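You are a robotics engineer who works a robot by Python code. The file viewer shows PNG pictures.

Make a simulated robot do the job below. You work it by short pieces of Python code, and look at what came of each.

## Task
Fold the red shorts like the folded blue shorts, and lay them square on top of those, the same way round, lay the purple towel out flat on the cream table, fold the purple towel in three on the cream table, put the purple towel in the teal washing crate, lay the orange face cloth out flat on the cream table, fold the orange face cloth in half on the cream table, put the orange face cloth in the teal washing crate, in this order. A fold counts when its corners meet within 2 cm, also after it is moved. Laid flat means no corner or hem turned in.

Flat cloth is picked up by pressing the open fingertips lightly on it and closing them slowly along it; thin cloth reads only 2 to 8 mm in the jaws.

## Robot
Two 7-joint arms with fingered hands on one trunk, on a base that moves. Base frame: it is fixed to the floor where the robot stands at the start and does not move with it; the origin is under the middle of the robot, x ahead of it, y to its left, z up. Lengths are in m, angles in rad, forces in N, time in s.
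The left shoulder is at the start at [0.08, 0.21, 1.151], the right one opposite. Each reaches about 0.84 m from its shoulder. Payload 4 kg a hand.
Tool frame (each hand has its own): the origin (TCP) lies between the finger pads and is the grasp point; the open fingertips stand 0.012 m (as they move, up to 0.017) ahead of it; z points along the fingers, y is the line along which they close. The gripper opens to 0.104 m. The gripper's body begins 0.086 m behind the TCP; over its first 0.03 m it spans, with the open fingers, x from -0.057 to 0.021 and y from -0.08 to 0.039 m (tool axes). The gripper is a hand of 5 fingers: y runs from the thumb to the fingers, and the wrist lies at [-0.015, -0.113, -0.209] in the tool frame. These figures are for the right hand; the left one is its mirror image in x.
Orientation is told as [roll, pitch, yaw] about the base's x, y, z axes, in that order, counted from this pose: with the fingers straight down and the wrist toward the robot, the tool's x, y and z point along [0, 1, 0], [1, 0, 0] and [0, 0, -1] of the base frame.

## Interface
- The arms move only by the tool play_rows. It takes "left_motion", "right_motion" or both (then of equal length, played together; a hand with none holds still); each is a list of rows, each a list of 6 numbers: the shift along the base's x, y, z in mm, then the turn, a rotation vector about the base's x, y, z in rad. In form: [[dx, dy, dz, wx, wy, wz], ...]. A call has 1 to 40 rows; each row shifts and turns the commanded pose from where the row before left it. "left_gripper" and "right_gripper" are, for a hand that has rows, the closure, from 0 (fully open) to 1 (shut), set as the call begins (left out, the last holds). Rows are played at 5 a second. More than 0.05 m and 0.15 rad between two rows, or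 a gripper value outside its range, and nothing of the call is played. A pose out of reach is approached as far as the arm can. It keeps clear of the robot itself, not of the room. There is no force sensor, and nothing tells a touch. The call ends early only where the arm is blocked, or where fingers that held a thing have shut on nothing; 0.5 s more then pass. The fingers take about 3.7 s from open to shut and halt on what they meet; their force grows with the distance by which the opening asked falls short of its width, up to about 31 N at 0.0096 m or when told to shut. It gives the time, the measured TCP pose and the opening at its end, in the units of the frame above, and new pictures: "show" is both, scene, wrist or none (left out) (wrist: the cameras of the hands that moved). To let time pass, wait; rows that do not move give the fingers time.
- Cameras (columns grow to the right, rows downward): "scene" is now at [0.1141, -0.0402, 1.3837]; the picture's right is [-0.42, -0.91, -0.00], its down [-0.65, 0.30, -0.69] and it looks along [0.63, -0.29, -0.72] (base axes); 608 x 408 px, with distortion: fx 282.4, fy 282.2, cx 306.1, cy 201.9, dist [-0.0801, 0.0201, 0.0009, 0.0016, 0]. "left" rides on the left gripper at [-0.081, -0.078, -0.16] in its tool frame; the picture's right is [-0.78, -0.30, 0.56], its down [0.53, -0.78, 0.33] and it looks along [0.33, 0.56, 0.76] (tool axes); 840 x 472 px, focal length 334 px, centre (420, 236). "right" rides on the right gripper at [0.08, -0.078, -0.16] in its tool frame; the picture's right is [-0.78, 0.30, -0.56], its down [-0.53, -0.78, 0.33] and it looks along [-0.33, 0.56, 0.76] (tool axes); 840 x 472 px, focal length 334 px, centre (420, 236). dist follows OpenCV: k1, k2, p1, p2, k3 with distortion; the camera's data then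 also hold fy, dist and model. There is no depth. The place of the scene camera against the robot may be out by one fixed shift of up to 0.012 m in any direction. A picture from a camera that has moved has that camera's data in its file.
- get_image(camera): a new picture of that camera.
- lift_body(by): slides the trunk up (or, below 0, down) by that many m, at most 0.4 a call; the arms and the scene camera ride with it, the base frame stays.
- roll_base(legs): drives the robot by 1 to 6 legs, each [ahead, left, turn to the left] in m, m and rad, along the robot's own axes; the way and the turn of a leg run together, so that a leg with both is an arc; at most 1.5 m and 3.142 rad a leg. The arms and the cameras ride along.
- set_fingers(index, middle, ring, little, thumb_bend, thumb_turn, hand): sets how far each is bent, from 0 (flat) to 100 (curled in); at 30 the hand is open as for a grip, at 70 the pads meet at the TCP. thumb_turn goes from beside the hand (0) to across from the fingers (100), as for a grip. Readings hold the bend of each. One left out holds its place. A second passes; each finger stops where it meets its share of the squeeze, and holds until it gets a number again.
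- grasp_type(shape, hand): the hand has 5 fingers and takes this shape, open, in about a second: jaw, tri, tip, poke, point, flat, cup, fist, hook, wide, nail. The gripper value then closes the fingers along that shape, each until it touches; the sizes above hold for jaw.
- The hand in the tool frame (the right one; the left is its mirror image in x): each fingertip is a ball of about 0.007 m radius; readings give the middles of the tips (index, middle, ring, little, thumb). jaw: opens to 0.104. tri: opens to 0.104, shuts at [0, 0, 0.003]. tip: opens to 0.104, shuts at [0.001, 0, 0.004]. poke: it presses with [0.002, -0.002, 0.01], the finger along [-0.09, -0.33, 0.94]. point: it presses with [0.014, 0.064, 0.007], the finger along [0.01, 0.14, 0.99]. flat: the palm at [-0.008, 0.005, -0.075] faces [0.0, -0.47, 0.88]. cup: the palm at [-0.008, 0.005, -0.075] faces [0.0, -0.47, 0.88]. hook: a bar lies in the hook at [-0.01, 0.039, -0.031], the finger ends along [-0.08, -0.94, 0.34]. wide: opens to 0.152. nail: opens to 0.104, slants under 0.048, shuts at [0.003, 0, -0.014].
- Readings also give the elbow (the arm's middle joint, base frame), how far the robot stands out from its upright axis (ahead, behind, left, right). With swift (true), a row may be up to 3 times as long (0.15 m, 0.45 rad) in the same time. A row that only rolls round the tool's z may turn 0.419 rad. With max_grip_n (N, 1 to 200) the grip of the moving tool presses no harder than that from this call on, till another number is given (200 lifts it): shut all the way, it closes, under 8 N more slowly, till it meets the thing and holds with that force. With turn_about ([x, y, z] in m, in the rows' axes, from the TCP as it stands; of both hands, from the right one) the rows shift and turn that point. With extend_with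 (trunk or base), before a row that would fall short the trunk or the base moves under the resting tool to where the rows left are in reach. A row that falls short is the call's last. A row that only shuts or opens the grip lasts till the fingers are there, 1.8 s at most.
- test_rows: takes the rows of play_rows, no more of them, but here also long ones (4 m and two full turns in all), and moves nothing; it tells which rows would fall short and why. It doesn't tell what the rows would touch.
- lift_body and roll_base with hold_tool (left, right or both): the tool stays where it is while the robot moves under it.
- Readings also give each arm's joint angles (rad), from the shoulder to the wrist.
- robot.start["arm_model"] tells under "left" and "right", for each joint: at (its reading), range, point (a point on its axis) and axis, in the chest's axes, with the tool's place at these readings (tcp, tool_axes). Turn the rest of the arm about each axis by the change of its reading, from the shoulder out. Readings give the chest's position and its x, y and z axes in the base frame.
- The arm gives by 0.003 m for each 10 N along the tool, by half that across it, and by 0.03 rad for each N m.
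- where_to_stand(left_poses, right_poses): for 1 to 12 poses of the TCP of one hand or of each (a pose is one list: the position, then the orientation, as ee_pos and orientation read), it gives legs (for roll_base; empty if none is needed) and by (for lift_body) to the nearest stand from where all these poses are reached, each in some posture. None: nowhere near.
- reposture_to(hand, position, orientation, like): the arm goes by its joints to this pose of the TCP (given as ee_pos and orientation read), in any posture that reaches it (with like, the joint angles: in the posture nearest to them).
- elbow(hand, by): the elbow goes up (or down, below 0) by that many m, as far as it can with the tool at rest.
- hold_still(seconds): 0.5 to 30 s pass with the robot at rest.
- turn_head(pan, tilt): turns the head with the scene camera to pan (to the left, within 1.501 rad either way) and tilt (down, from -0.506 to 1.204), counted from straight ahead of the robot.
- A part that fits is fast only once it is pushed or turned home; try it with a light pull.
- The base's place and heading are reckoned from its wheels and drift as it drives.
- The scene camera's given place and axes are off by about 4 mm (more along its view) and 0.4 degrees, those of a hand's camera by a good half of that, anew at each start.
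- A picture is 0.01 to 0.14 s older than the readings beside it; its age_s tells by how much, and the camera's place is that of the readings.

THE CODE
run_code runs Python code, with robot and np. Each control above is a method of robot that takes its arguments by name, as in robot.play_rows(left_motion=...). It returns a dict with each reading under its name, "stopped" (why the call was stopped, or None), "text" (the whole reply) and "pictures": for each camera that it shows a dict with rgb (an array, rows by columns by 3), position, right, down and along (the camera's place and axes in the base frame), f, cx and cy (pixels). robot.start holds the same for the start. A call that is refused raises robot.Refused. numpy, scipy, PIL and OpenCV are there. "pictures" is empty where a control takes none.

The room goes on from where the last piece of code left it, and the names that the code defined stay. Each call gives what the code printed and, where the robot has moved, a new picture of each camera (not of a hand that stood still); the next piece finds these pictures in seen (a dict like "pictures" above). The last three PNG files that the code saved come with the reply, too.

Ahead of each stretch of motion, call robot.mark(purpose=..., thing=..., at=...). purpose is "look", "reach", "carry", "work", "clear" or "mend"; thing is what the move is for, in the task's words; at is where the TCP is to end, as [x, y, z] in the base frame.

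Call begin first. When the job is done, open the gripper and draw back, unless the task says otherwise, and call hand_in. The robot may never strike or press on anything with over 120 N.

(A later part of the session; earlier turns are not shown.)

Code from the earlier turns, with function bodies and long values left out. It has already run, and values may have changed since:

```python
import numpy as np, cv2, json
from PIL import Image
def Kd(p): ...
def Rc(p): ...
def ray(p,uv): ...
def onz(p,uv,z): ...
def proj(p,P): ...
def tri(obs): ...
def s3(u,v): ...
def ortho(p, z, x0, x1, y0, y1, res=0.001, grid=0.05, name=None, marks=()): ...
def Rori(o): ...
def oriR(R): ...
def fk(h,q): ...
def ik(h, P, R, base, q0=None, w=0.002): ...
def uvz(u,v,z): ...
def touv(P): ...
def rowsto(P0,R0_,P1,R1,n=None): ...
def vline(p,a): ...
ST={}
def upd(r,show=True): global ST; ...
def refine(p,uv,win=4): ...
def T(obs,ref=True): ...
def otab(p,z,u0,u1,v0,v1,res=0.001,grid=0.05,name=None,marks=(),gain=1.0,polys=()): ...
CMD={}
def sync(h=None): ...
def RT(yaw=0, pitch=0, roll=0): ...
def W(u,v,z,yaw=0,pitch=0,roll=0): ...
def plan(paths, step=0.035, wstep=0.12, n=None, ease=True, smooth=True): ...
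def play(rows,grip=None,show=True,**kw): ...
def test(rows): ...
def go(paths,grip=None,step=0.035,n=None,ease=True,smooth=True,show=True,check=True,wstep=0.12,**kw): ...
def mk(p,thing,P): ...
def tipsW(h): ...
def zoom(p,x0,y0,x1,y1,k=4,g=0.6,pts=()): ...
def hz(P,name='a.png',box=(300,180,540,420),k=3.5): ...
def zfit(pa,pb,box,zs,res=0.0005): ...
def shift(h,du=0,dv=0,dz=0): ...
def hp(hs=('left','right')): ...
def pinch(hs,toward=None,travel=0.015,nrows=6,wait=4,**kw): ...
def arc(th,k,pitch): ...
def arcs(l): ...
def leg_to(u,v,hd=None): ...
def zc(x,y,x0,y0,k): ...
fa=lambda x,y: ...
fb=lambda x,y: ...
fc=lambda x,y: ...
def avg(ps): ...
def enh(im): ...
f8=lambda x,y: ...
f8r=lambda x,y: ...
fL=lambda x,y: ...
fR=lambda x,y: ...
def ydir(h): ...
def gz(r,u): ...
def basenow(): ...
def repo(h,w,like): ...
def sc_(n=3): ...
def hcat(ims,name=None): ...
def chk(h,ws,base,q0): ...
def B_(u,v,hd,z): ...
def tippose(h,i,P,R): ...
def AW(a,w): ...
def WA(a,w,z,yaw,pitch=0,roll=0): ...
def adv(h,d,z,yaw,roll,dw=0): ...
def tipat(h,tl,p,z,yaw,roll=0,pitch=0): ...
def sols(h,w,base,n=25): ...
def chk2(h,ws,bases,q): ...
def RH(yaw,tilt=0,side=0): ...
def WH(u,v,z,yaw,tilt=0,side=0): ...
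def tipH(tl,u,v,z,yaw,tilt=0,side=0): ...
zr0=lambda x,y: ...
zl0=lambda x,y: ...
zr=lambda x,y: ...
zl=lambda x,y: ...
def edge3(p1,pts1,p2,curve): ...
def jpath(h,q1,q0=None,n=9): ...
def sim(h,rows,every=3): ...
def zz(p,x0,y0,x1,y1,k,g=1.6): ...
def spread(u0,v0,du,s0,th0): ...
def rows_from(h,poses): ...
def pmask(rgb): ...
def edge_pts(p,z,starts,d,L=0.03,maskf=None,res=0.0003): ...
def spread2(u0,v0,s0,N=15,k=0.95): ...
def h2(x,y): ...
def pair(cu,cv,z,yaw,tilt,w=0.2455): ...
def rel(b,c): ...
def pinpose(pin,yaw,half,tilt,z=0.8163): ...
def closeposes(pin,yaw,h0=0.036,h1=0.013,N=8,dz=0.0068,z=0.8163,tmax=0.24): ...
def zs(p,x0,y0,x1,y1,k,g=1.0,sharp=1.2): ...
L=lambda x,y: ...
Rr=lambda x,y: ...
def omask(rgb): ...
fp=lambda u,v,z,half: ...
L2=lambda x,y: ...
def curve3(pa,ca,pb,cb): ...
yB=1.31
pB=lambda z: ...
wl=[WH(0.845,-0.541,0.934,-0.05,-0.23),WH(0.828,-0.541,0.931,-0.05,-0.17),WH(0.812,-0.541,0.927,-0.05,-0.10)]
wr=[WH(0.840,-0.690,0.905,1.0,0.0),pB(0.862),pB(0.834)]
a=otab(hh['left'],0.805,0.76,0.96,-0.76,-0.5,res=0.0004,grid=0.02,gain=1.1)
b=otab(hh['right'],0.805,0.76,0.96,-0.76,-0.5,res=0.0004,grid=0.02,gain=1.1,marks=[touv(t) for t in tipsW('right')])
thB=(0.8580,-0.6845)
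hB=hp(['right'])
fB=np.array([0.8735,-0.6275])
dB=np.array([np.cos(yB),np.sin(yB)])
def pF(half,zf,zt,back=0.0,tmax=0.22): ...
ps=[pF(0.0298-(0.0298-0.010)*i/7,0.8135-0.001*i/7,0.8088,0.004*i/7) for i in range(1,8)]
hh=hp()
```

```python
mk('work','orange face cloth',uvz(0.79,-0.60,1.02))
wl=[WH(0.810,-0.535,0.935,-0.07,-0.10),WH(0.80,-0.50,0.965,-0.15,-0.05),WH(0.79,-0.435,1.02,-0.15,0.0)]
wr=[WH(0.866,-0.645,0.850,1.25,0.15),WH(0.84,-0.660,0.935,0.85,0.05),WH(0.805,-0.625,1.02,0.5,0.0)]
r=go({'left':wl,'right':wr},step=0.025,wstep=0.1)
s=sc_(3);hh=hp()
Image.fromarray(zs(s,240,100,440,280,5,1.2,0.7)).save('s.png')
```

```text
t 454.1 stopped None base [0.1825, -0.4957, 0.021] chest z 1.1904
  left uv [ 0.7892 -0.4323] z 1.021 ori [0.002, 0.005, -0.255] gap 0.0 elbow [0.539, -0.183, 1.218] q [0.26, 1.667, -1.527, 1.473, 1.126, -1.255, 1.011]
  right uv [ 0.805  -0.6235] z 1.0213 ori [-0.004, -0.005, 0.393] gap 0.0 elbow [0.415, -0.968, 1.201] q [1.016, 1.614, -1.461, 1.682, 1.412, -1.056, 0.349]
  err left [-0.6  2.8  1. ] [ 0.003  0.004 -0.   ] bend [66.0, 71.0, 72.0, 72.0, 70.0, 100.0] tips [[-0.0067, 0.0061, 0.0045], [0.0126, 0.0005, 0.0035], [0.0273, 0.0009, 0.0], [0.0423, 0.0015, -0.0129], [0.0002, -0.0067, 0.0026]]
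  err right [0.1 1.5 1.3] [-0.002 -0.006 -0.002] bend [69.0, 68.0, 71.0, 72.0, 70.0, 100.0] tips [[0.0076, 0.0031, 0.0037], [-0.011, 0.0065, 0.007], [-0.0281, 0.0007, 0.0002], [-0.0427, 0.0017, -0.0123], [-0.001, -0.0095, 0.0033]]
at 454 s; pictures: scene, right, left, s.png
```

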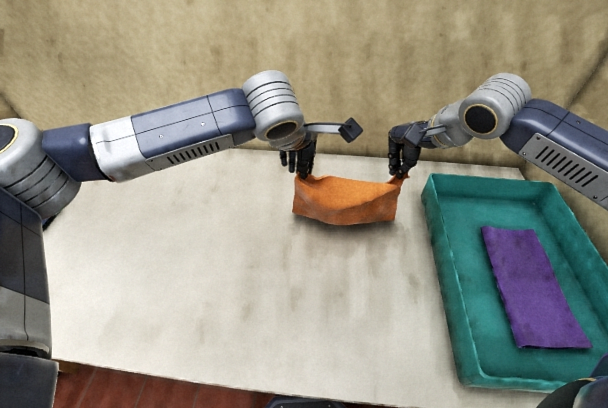

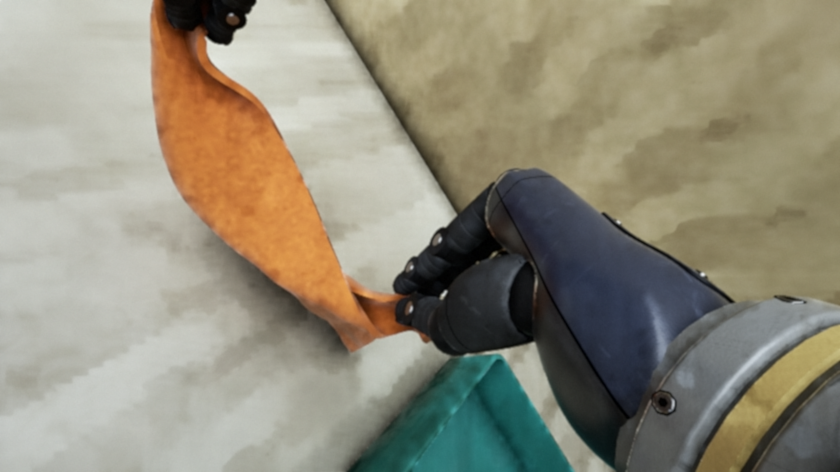

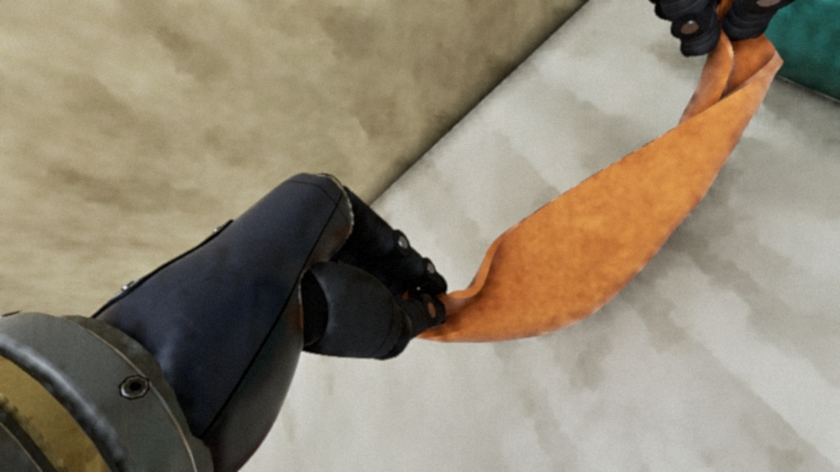

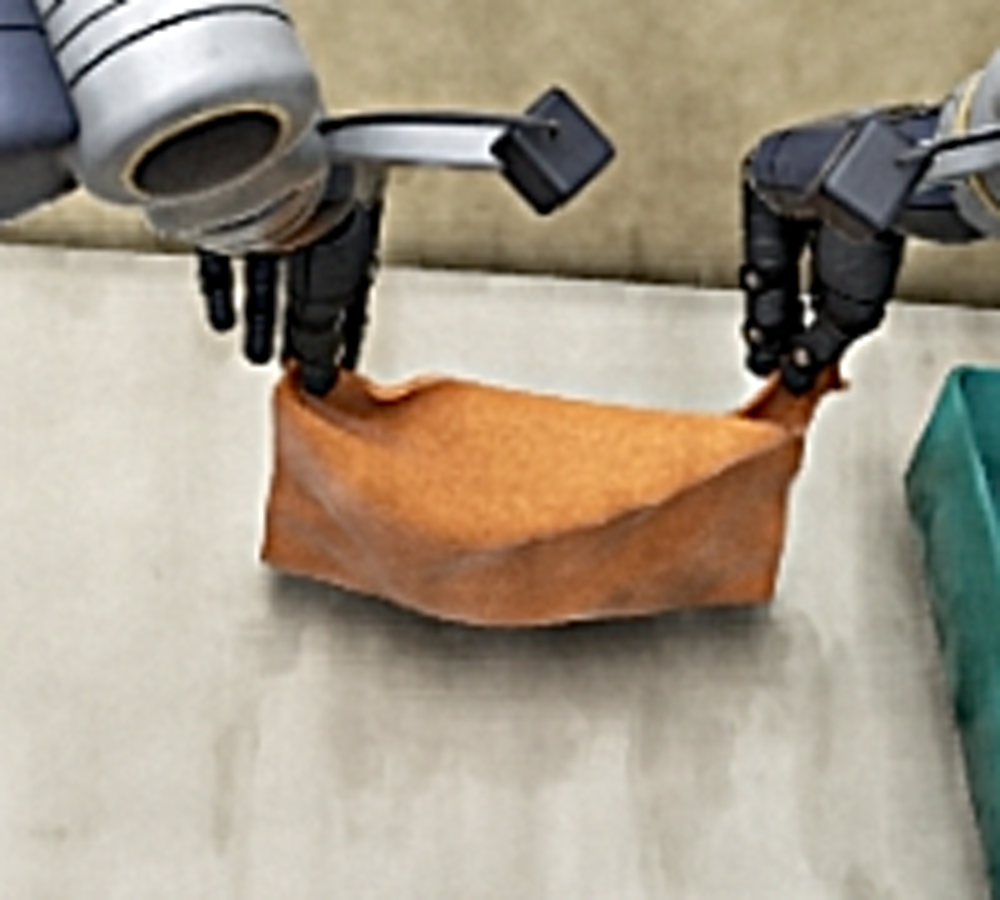

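```python
def pair2(cu,cv,z,yaw,tilt,w,dl=-0.22,dr=0.25,dzl=0,dzr=0):
    d=np.array([-np.sin(yaw),np.cos(yaw)])*w/2
    return WH(cu+d[0],cv+d[1],z+dzl,yaw+dl,tilt),WH(cu-d[0],cv-d[1],z+dzr,yaw+dr,tilt)
mk('carry','orange face cloth',uvz(0.85,-0.25,1.075))
ps=[pair2(0.805,-0.48,1.065,0.09,0,0.207,-0.23,0.33),pair2(0.83,-0.36,1.08,0.10,0,0.216),pair2(0.85,-0.26,1.075,0.10,0,0.220)]
chk2('left',[p[0] for p in ps],[basenow()]*3,ST['left_joint angles']);chk2('right',[p[1] for p in ps],[basenow()]*3,ST['right_joint angles'])
r=go({'left':[p[0] for p in ps],'right':[p[1] for p in ps]},step=0.025,wstep=0.1)
r=robot.turn_head(pan=0.25,tilt=0.80);upd(r,False)
s=sc_(3);hh=hp()
Image.fromarray(zs(s,200,60,420,280,5,1.2,0.7)).save('s.png')
```

```text
left [ 0.7957 -0.3769] 1.065 [ 0.39  1.72 -1.44  1.46  1.23 -1.28  0.86] 0.0 elb [ 0.5334 -0.0906] 1.233 wr [ 0.6858 -0.3451] 1.274
left [ 0.8192 -0.2525] 1.08 [ 0.64  1.69 -1.36  1.38  1.33 -1.24  0.54] 0.0 elb [ 0.4862 -0.0332] 1.222 wr [ 0.709  -0.2223] 1.289
left [ 0.839  -0.1505] 1.075 [ 0.75  1.64 -1.32  1.2   1.41 -1.2   0.21] 0.0 elb [ 0.4607 -0.0108] 1.205 wr [ 0.7288 -0.1236] 1.284
right [ 0.8143 -0.5831] 1.065 [ 0.87  1.72 -1.42  1.6   1.43 -1.14  0.51] 0.0 elb [ 0.5427 -0.885 ] 1.234 wr [ 0.7164 -0.6442] 1.274
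right [ 0.8408 -0.4675] 1.08 [ 0.47  1.79 -1.48  1.36  1.35 -1.21  0.74] 0.0 elb [ 0.6059 -0.7878] 1.255 wr [ 0.74   -0.5208] 1.291
right [ 0.861  -0.3695] 1.075 [ 0.13  1.77 -1.54  1.05  1.3  -1.21  0.76] 0.0 elb [ 0.631  -0.6917] 1.25 wr [ 0.7594 -0.4216] 1.285
t 458.3 stopped None base [0.1825, -0.4957, 0.021] chest z 1.1904
  left uv [ 0.8385 -0.1486] z 1.075 ori [0.0, -0.002, -0.229] gap 0.0 elbow [0.452, -0.057, 1.208] q [0.778, 1.644, -1.318, 1.227, 1.422, -1.197, 0.209]
  right uv [ 0.8614 -0.3685] z 1.0753 ori [-0.003, 0.002, 0.246] gap 0.0 elbow [0.557, -0.758, 1.253] q [0.133, 1.782, -1.545, 1.075, 1.299, -1.218, 0.785]
  err left [-0.3  2.   0. ] [-0.    -0.002 -0.004] bend [66.0, 71.0, 72.0, 72.0, 70.0, 100.0] tips [[-0.0067, 0.0061, 0.0045], [0.0126, 0.0005, 0.0035], [0.0273, 0.0009, 0.0], [0.0423, 0.0015, -0.0129], [0.0002, -0.0067, 0.0026]]
  err right [0.5 1.  0.3] [-0.003  0.001  0.001] bend [69.0, 68.0, 71.0, 72.0, 70.0, 100.0] tips [[0.0071, 0.005, 0.0037], [-0.011, 0.0065, 0.007], [-0.0286, 0.0009, -0.0004], [-0.0427, 0.0017, -0.0123], [-0.001, -0.0095, 0.0033]]
at 460 s; pictures: scene, right, left, s.png
```

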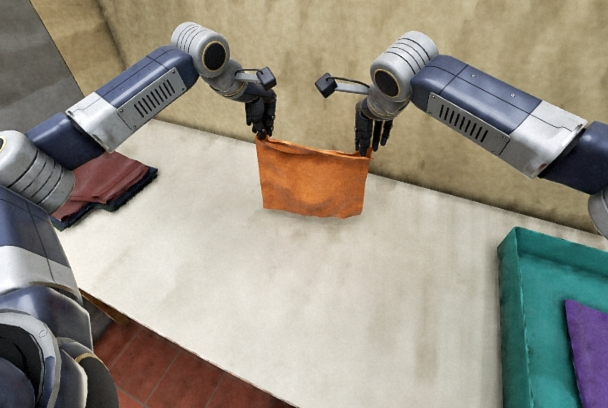

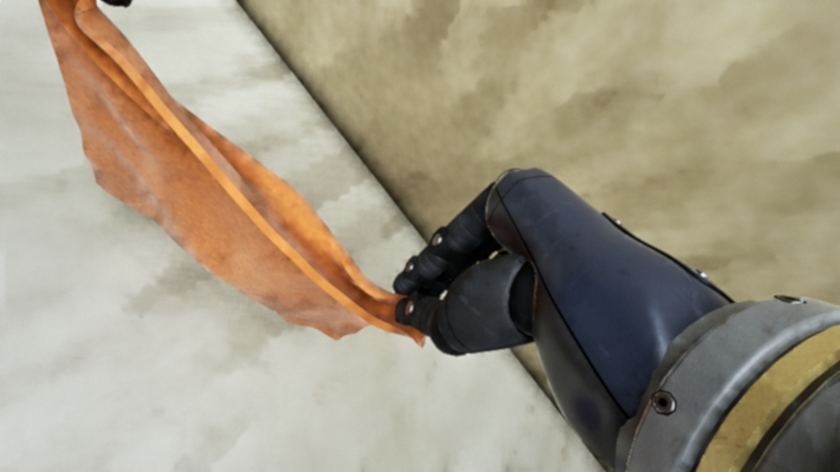

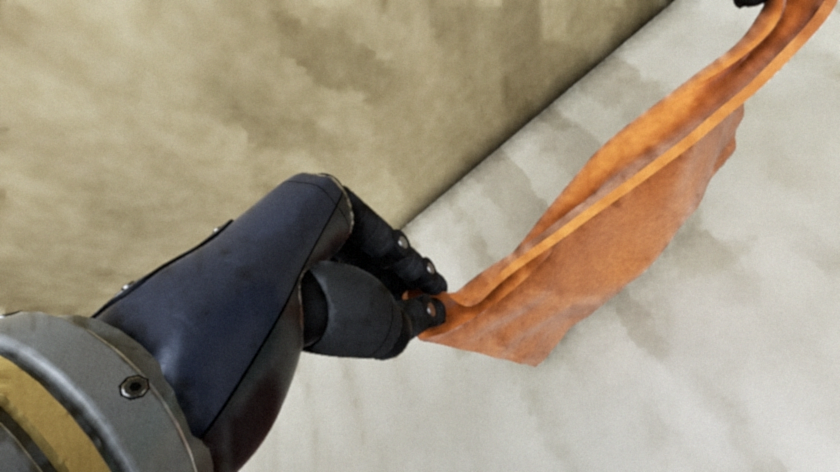

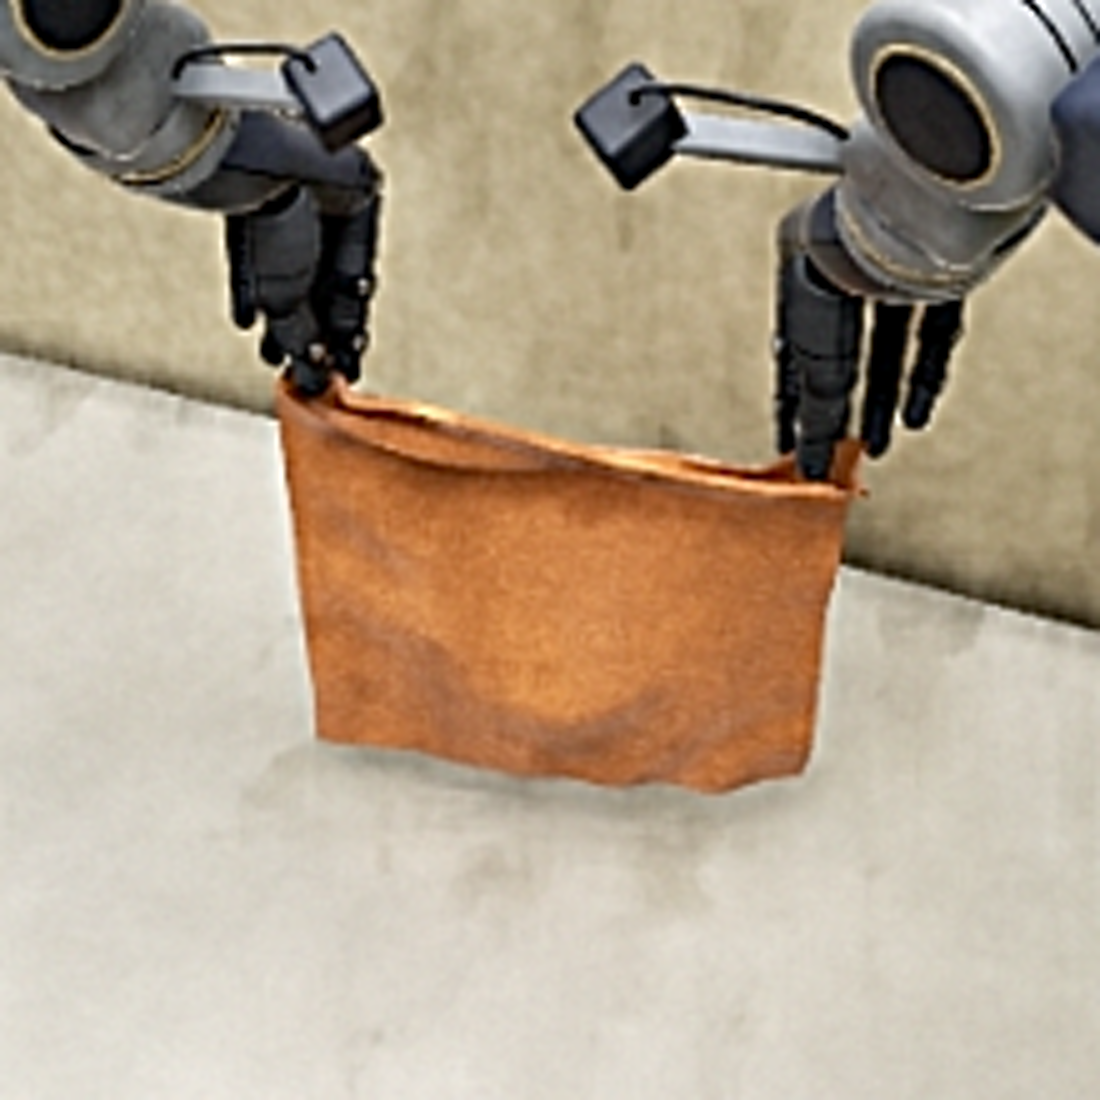

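```python
Sz=lambda x,y:(s,zc(x,y,200,60,5))
print('D');D3=T([Sz(318,738),(hh['left'],(535,365)),(hh['right'],(97,183))],False)
print('C');C3=T([Sz(803,772),(hh['left'],(745,106))],False)
print('Btip');T([Sz(866,493),(hh['right'],(423,346))],False)
print(np.linalg.norm(C3-D3))
```

```text
D
[ 0.8221 -0.1213] 0.8273 [0.0054, 0.0033, 0.0028]
C
[ 0.8694 -0.3999] 0.8941 [0.0261, 0.0261]
Btip
[ 0.8489 -0.3924] 1.0643 [0.0034, 0.0034]
0.2903832954233537
at 460 s; pictures: none, as the robot has not moved
```

```python
print([touv(onz(*Sz(*p),0.828)) for p in[(318,738),(803,772)]])
psi=0.10;ut,vt=0.868,-0.232
def lp(x,h,tilt=0,w=0.222): return pair2(ut-x*np.cos(psi),vt-x*np.sin(psi),0.808+h,psi,tilt,w)
ps=[lp(-0.002,0.258),lp(0.014,0.238),lp(0.08,0.19),lp(0.16,0.115),lp(0.215,0.055),lp(0.236,0.026)]
chk2('left',[p[0] for p in ps],[basenow()]*6,ST['left_joint angles']);chk2('right',[p[1] for p in ps],[basenow()]*6,ST['right_joint angles'])
mk('work','orange face cloth',ps[-1][0][0])
r=go({'left':[p[0] for p in ps],'right':[p[1] for p in ps]},step=0.018,wstep=0.1)
s=sc_(3);hh=hp()
otab(s,0.806,0.52,0.96,-0.48,-0.02,res=0.0006,name='o.png',gain=1.1)
```

```text
[array([ 0.8209, -0.116 ]), array([ 0.8992, -0.3826])]
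left [ 0.8589 -0.1214] 1.066 [ 0.73  1.62 -1.32  1.06  1.44 -1.17  0.08] 0.0 elb [ 0.4672 -0.0151] 1.201 wr [ 0.747  -0.0917] 1.274
left [ 0.843 -0.123] 1.046 [ 0.78  1.58 -1.34  1.16  1.41 -1.15  0.13] 0.0 elb [ 0.453  -0.0046] 1.189 wr [ 0.7329 -0.096 ] 1.255
left [ 0.7773 -0.1295] 0.998 [ 0.99  1.48 -1.41  1.5   1.3  -1.1   0.27] 0.0 elb [0.3967 0.0237] 1.159 wr [ 0.6666 -0.102 ] 1.208
left [ 0.6977 -0.1375] 0.923 [ 1.24  1.31 -1.59  1.8   1.09 -1.01  0.37] 0.0 elb [0.3232 0.0341] 1.113 wr [ 0.5878 -0.1084] 1.131
left [ 0.643 -0.143] 0.863 [ 1.44  1.18 -1.79  1.93  0.9  -0.91  0.39] 0.0 elb [0.2658 0.025 ] 1.079 wr [ 0.5329 -0.1133] 1.073
left [ 0.6221 -0.1451] 0.834 [ 1.53  1.12 -1.9   1.95  0.8  -0.85  0.38] 0.0 elb [0.2426 0.0165] 1.065 wr [ 0.5114 -0.1159] 1.043
right [ 0.8811 -0.3422] 1.066 [ 0.01  1.74 -1.56  0.87  1.3  -1.18  0.7 ] 0.0 elb [ 0.6322 -0.6554] 1.242 wr [ 0.7786 -0.3948] 1.274
right [ 0.8652 -0.3438] 1.046 [ 0.05  1.72 -1.58  0.98  1.26 -1.16  0.79] 0.0 elb [ 0.6344 -0.6672] 1.236 wr [ 0.7629 -0.3965] 1.256
right [ 0.7995 -0.3504] 0.998 [ 0.15  1.67 -1.64  1.32  1.13 -1.17  1.07] 0.0 elb [ 0.6346 -0.6973] 1.223 wr [ 0.6984 -0.4037] 1.208
right [ 0.7199 -0.3584] 0.923 [ 0.18  1.54 -1.76  1.61  0.89 -1.21  1.39] 0.0 elb [ 0.6355 -0.7063] 1.187 wr [ 0.6178 -0.411 ] 1.13
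right [ 0.6652 -0.3639] 0.863 [ 0.16  1.41 -1.88  1.72  0.68 -1.25  1.6 ] 0.0 elb [ 0.6328 -0.6995] 1.149 wr [ 0.565  -0.4172] 1.071
right [ 0.6443 -0.366 ] 0.834 [ 0.14  1.34 -1.94  1.74  0.59 -1.26  1.68] 0.0 elb [ 0.6301 -0.6928] 1.13 wr [ 0.5418 -0.4192] 1.043
t 464.9 stopped None base [0.1825, -0.4957, 0.021] chest z 1.1899
  left uv [ 0.621  -0.1429] z 0.8345 ori [0.0, -0.003, -0.229] gap 0.0 elbow [0.237, -0.011, 1.07] q [1.552, 1.136, -1.909, 1.962, 0.822, -0.831, 0.36]
  right uv [ 0.6429 -0.3641] z 0.8349 ori [-0.003, 0.0, 0.246] gap 0.0 elbow [0.562, -0.746, 1.147] q [0.099, 1.4, -1.977, 1.745, 0.628, -1.248, 1.744]
  err left [-0.9  2.3  0.5] [-0.001 -0.003 -0.004] bend [66.0, 71.0, 72.0, 72.0, 70.0, 100.0] tips [[-0.0067, 0.0061, 0.0045], [0.0126, 0.0005, 0.0035], [0.0273, 0.0009, 0.0], [0.0423, 0.0015, -0.0129], [0.0002, -0.0067, 0.0026]]
  err right [-1.2  2.   0.9] [-0.003 -0.001  0.001] bend [69.0, 68.0, 71.0, 72.0, 70.0, 100.0] tips [[0.0071, 0.005, 0.0037], [-0.011, 0.0065, 0.007], [-0.0286, 0.0009, -0.0004], [-0.0427, 0.0017, -0.0123], [-0.001, -0.0095, 0.0033]]
at 465 s; pictures: scene, right, left, o.png
```

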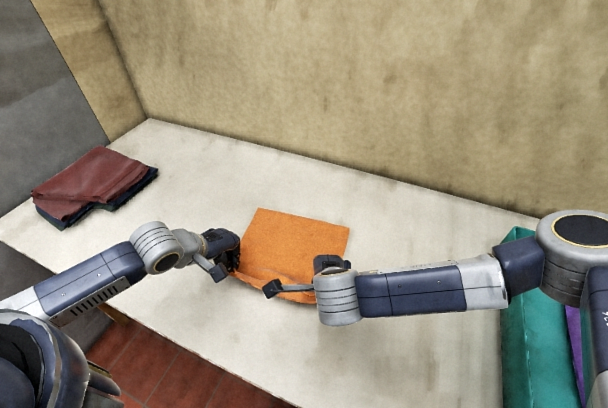

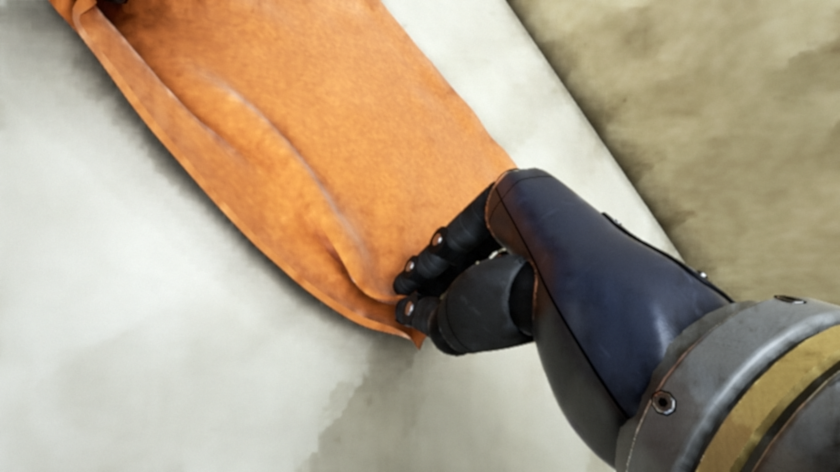

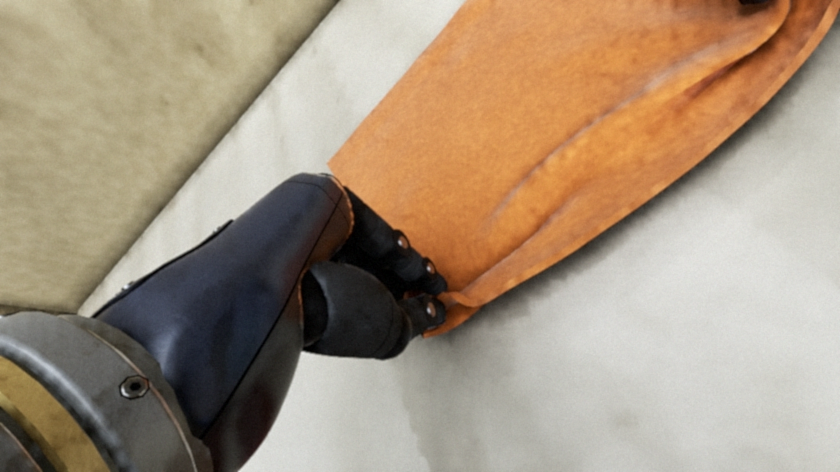

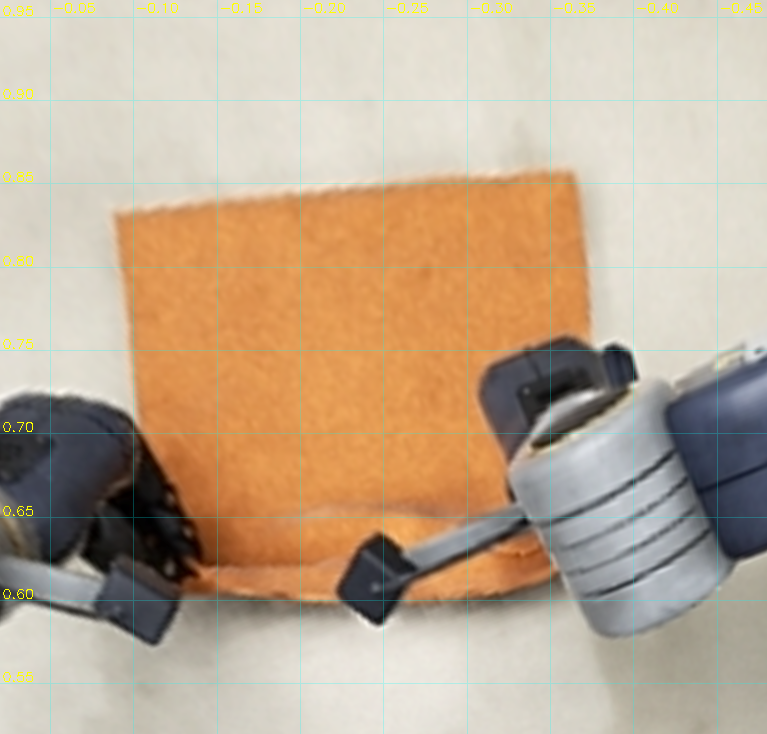

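```python
Image.fromarray(zs(hh['left'],380,200,620,380,5,1.2,0.8)).save('l.png')
Image.fromarray(np.hstack([zs(hh['right'],20,0,260,200,3,1.2,0.8),zs(hh['right'],260,180,460,380,3,1.2,0.8)])).save('r.png')
Image.fromarray(zs(s,205,225,345,320,8,1.2,0.8)).save('s.png')
```

```text
at 465 s; pictures: l.png, r.png, s.png
```

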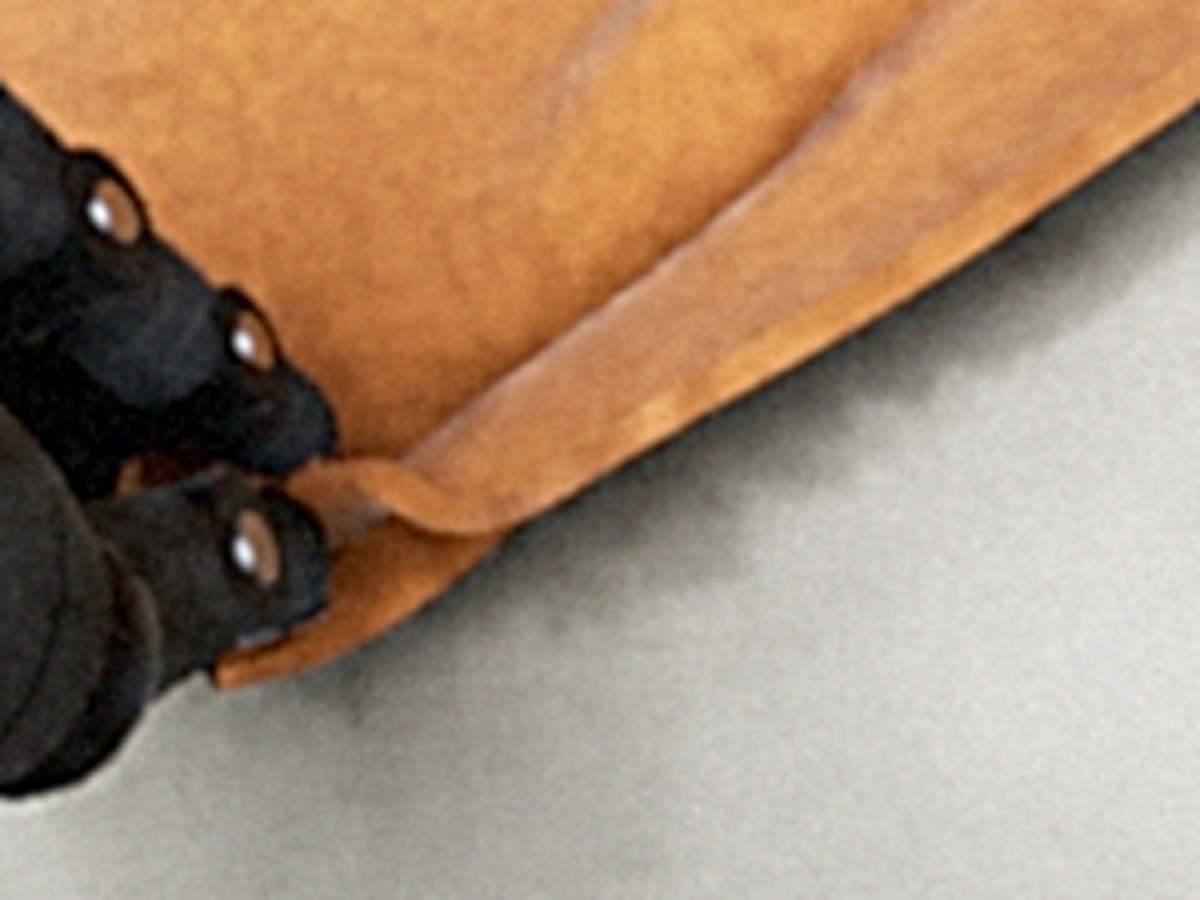

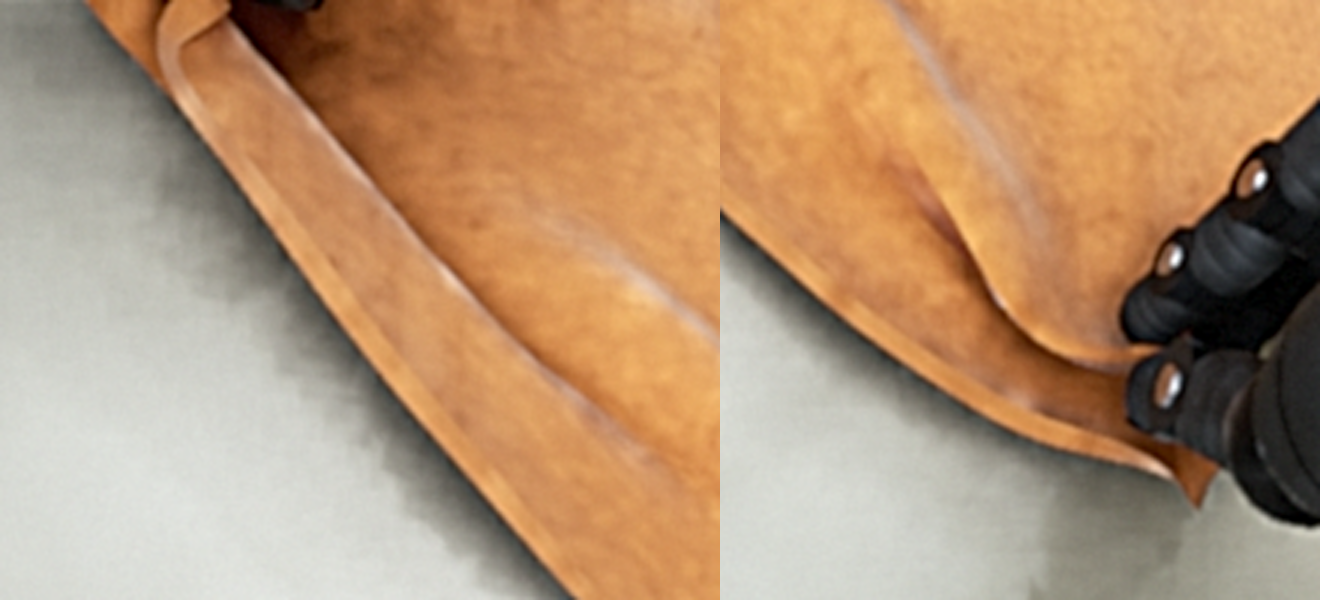

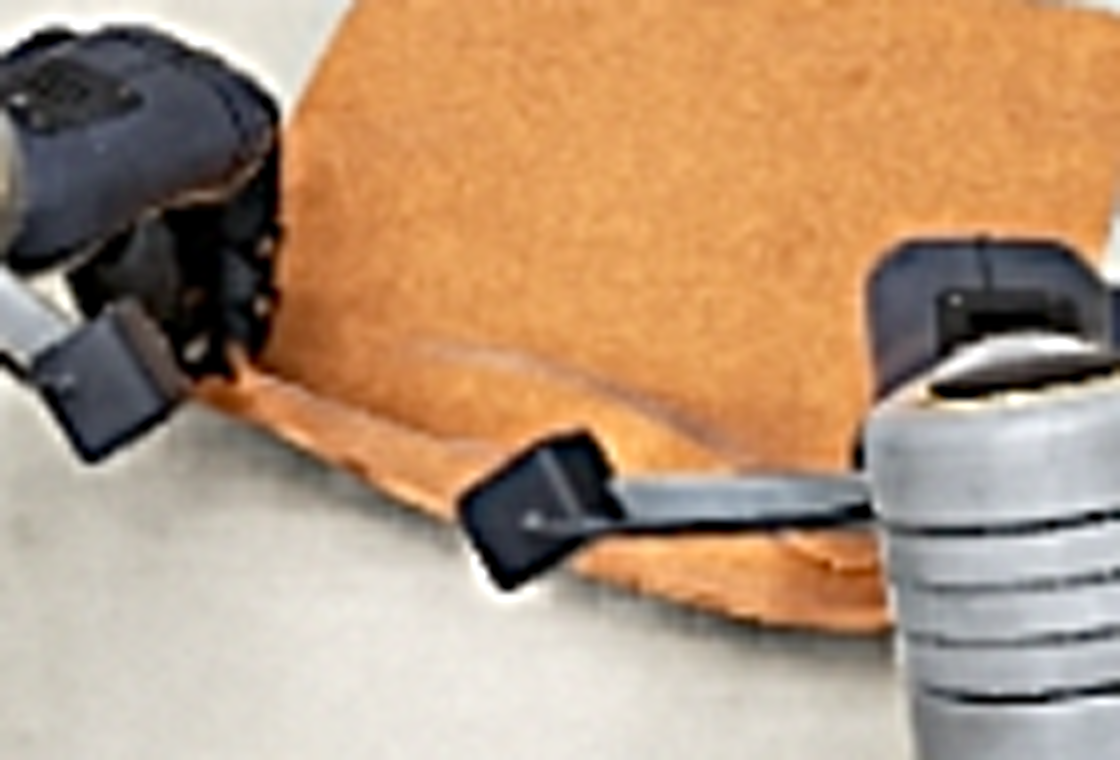

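```python
wl=[WH(0.600,-0.141,0.829,-0.08,0),WH(0.588,-0.139,0.824,-0.05,0)]
wr=[WH(0.630,-0.366,0.826,0.28,0),WH(0.622,-0.368,0.8165,0.20,0)]
r=go({'left':wl,'right':wr},n=5,show=False)
h0=hp()
mk('clear','orange face cloth',uvz(0.563,-0.139,0.824))
st=[0,1.5,3,3.5,3.5,3.5,3,3,2.5,2]
def dirv(y): return uvz(np.cos(y),np.sin(y),0)
rows={'left':[list(np.r_[-dirv(-0.05)*a*1.1,0,0,0]) for a in st],'right':[list(np.r_[-dirv(0.2)*a*0.85,0,0,0]) for a in st]}
t=test(rows);print(t)
if t.startswith('every'): r=play(rows,{'left':0.45,'right':0.45})
s=sc_(3);hh=hp()
Image.fromarray(np.hstack([zs(h0['left'],350,200,590,420,2.5,1.2,0.8),zs(hh['left'],350,200,590,420,2.5,1.2,0.8)])).save('l.png')
Image.fromarray(np.hstack([zs(h0['right'],250,200,490,420,2.5,1.2,0.8),zs(hh['right'],250,200,490,420,2.5,1.2,0.8)])).save('r.png')
otab(s,0.806,0.50,0.92,-0.48,-0.02,res=0.0006,name='o.png',gain=1.1)
```

```text
every row is in reach
t 470.2 stopped None base [0.1825, -0.4957, 0.021] chest z 1.1904
  left uv [ 0.5585 -0.1351] z 0.8238 ori [-0.004, 0.0, -0.161] gap 0.057 elbow [0.18, -0.009, 1.104] q [1.759, 1.243, -2.124, 2.098, 0.686, -0.702, 0.503]
  right uv [ 0.5998 -0.3704] z 0.8175 ori [-0.002, 0.003, 0.094] gap 0.057 elbow [0.559, -0.722, 1.116] q [0.016, 1.293, -1.983, 1.784, 0.567, -1.456, 1.96]
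  err left [-1.2  2.6 -0.2] [-0.004  0.001 -0.006] bend [48.0, 48.0, 48.0, 48.0, 48.0, 100.0] tips [[-0.0064, 0.0349, 0.004], [0.0112, 0.0366, 0.0035], [0.0278, 0.0358, -0.0001], [0.0434, 0.0385, -0.0122], [-0.0003, -0.0371, 0.0025]]
  err right [-0.7  2.   1. ] [-0.002  0.003 -0.001] bend [48.0, 48.0, 48.0, 48.0, 48.0, 100.0] tips [[0.0059, 0.0359, 0.004], [-0.011, 0.0361, 0.0038], [-0.0278, 0.0356, 0.0002], [-0.0422, 0.0374, -0.0117], [-0.0003, -0.0376, 0.0032]]
at 470 s; pictures: scene, right, left, l.png, r.png, o.png
```

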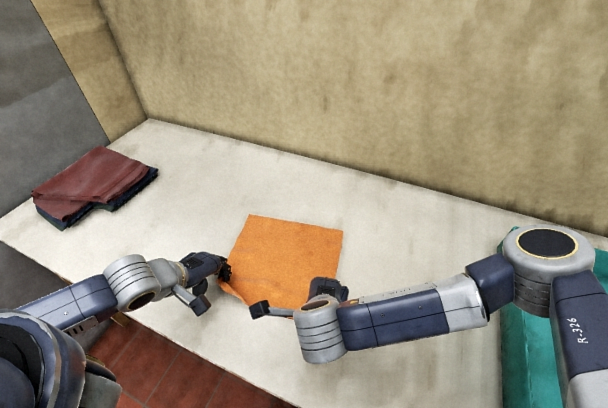

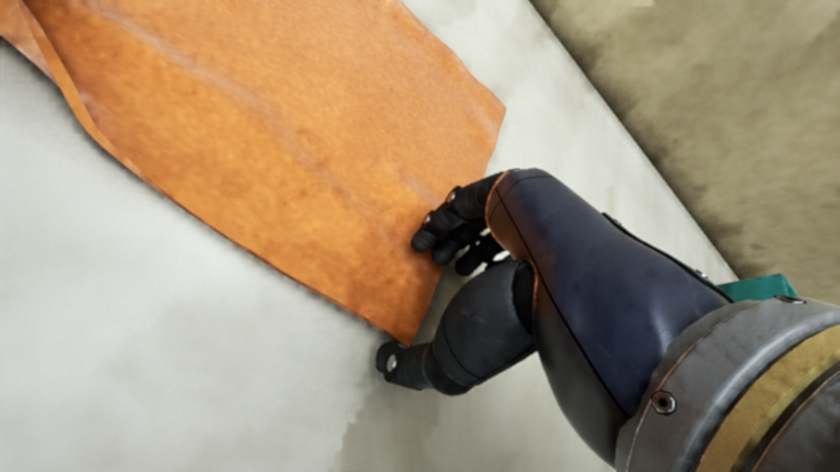

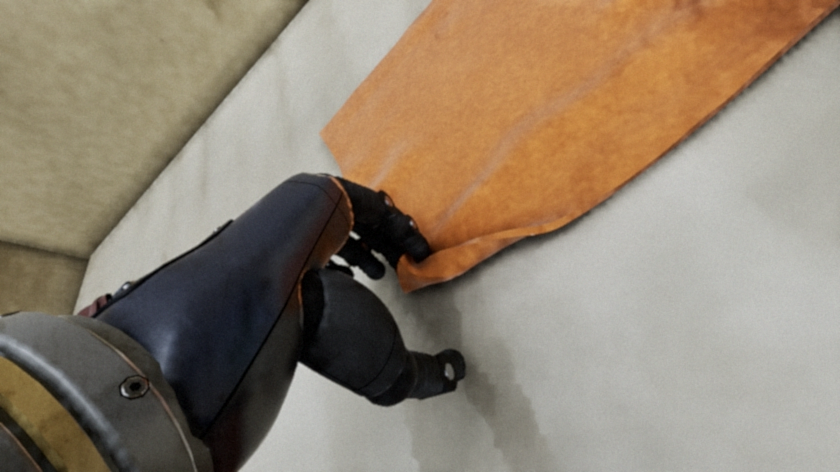

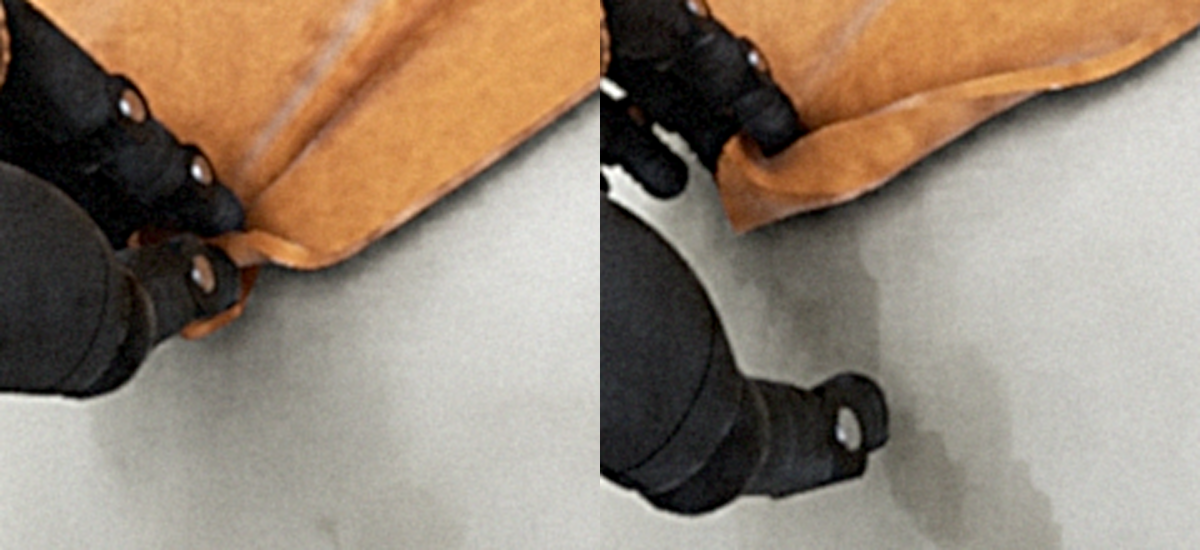

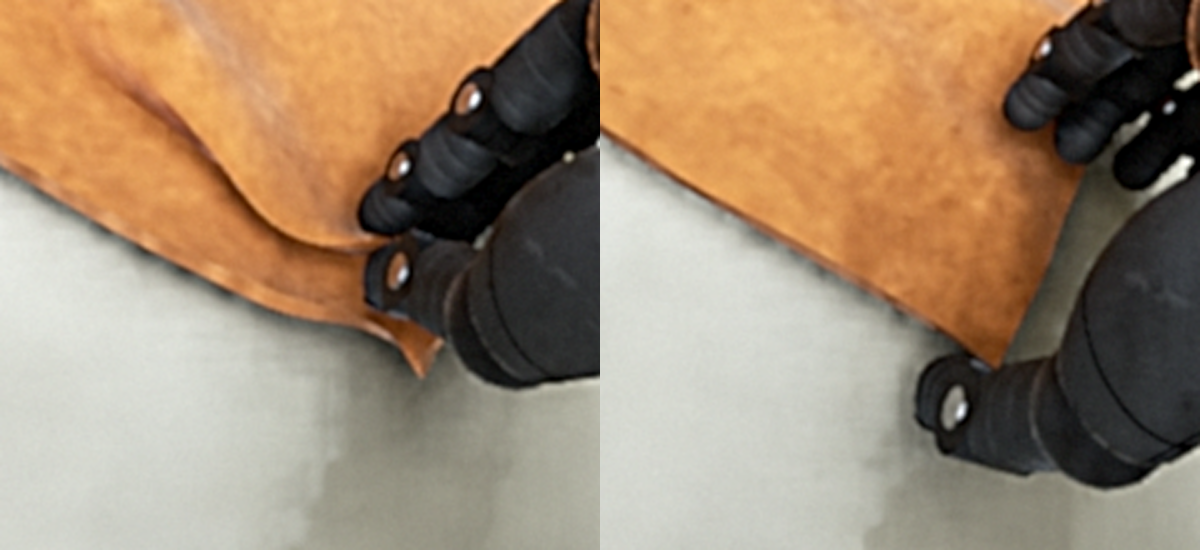

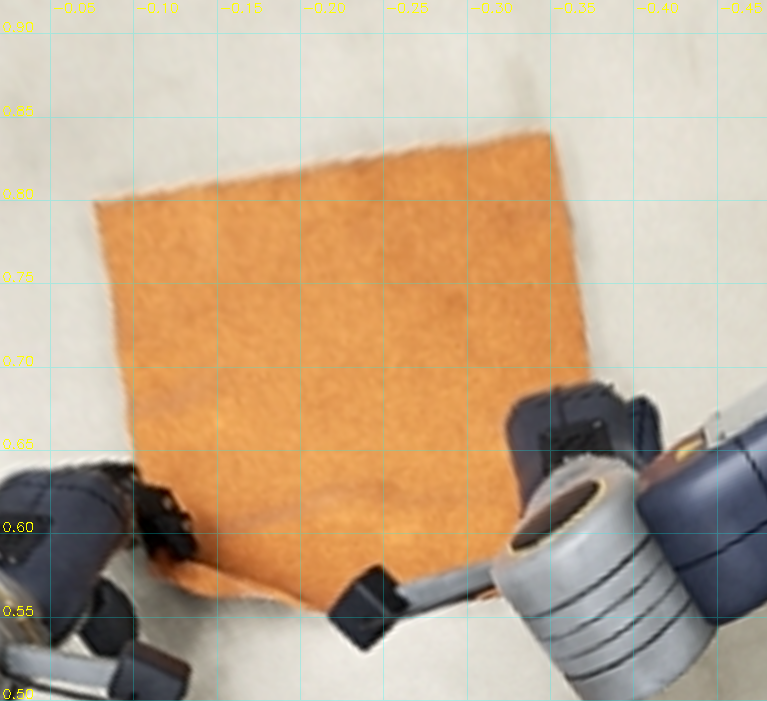

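```python
hq=avg([robot.get_image(camera='left')['pictures']['left'] for _ in range(5)])
Image.fromarray(zs(hq,370,215,520,315,8,1.6,0.8)).save('l.png')
Image.fromarray(zs(s,190,245,270,320,12,1.5,0.8)).save('s.png')
print([ (touv(t).round(4).tolist(),round(t[2],4)) for t in tipsW('left')],proj(hq,tipsW('left')).round(1))
print([ (touv(t).round(4).tolist(),round(t[2],4)) for t in tipsW('right')])
```

```text
[([0.593, -0.1435], np.float64(0.8198)), ([0.5957, -0.126], np.float64(0.8203)), ([0.5958, -0.1094], np.float64(0.8238)), ([0.5994, -0.0939], np.float64(0.8358)), ([0.5215, -0.1333], np.float64(0.8213))] [[419.6 246.2]
 [397.6 258. ]
 [375.7 270.3]
 [345.1 274.1]
 [449.9 361.9]]
[([0.6338, -0.3575], np.float64(0.8134)), ([0.6374, -0.374], np.float64(0.8136)), ([0.6402, -0.3906], np.float64(0.8172)), ([0.6449, -0.4043], np.float64(0.8292)), ([0.563, -0.3781], np.float64(0.8144))]
at 470 s; pictures: l.png, s.png
```

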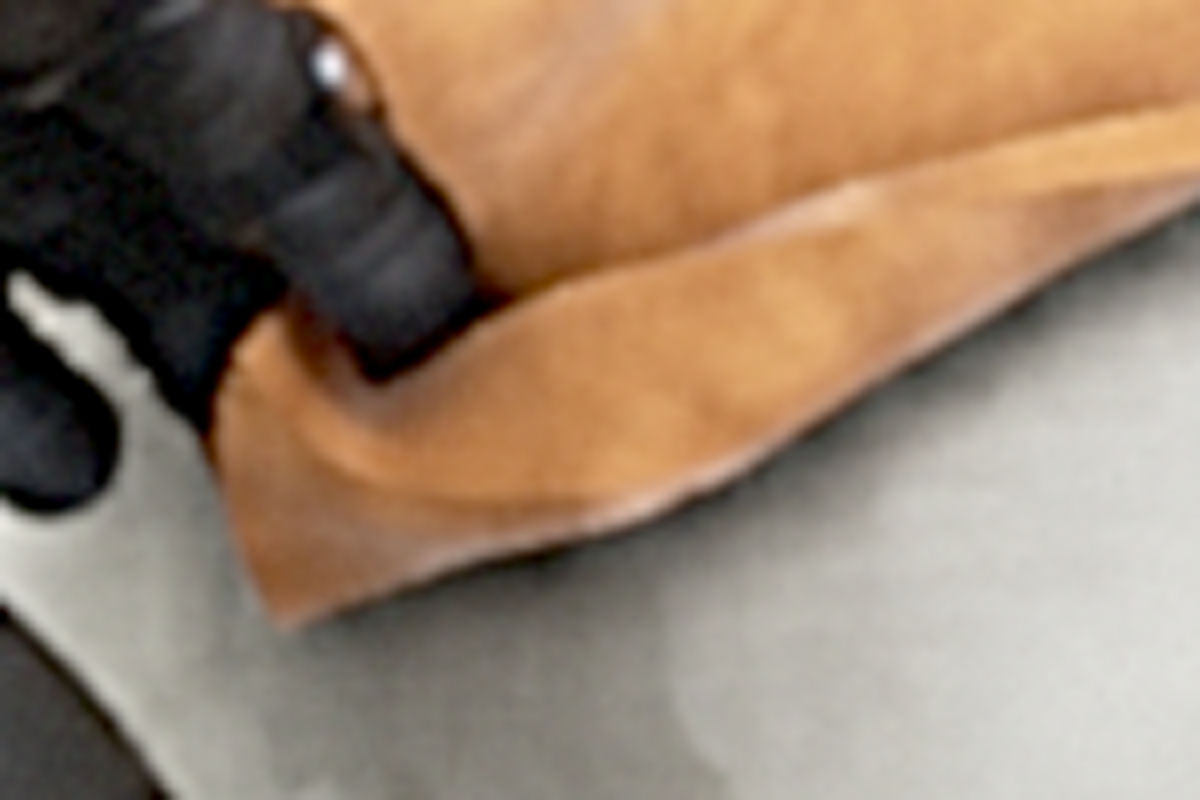

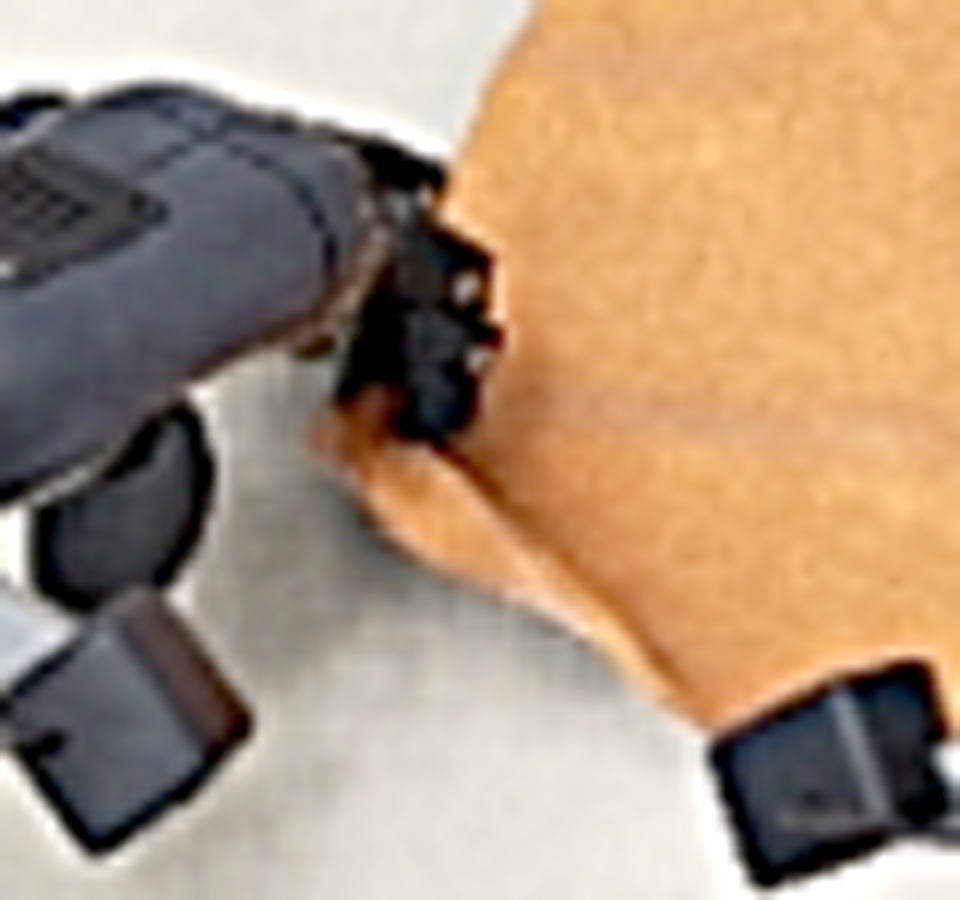

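```python
r=go({'left':[WH(0.556,-0.136,0.836,-0.05,-0.03),WH(0.553,-0.136,0.862,-0.03,-0.10)],'right':[WH(0.601,-0.372,0.832,0.2,0),WH(0.606,-0.374,0.860,0.2,0)]},n=4)
s=sc_(3);hh=hp()
Image.fromarray(zs(hh['left'],350,200,590,420,4,1.2,0.8)).save('l.png')
otab(s,0.806,0.46,0.90,-0.48,-0.02,res=0.0006,name='o.png',gain=1.1)
```

```text
t 471.5 stopped None base [0.1825, -0.4957, 0.021] chest z 1.1895
  left uv [ 0.5515 -0.1333] z 0.8622 ori [-0.005, 0.096, -0.133] gap 0.0574 elbow [0.2, 0.005, 1.139] q [1.681, 1.375, -1.981, 2.164, 0.894, -0.857, 0.543]
  right uv [ 0.6053 -0.3722] z 0.8615 ori [-0.002, 0.003, 0.094] gap 0.057 elbow [0.563, -0.73, 1.14] q [0.044, 1.382, -1.89, 1.855, 0.667, -1.513, 1.906]
  err left [-1.2  2.8  0.2] [-0.005 -0.003  0.002] bend [48.0, 48.0, 48.0, 48.0, 48.0, 100.0] tips [[-0.0055, 0.0359, 0.0039], [0.0126, 0.0355, 0.0038], [0.0278, 0.0358, -0.0001], [0.0434, 0.0385, -0.0122], [-0.0003, -0.0371, 0.0025]]
  err right [-0.5  1.9  1.5] [-0.002  0.003 -0.001] bend [48.0, 48.0, 48.0, 48.0, 48.0, 100.0] tips [[0.0059, 0.0359, 0.004], [-0.011, 0.0361, 0.0038], [-0.0278, 0.0356, 0.0002], [-0.0422, 0.0374, -0.0117], [-0.0003, -0.0376, 0.0032]]
at 471 s; pictures: scene, right, left, l.png, o.png
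```

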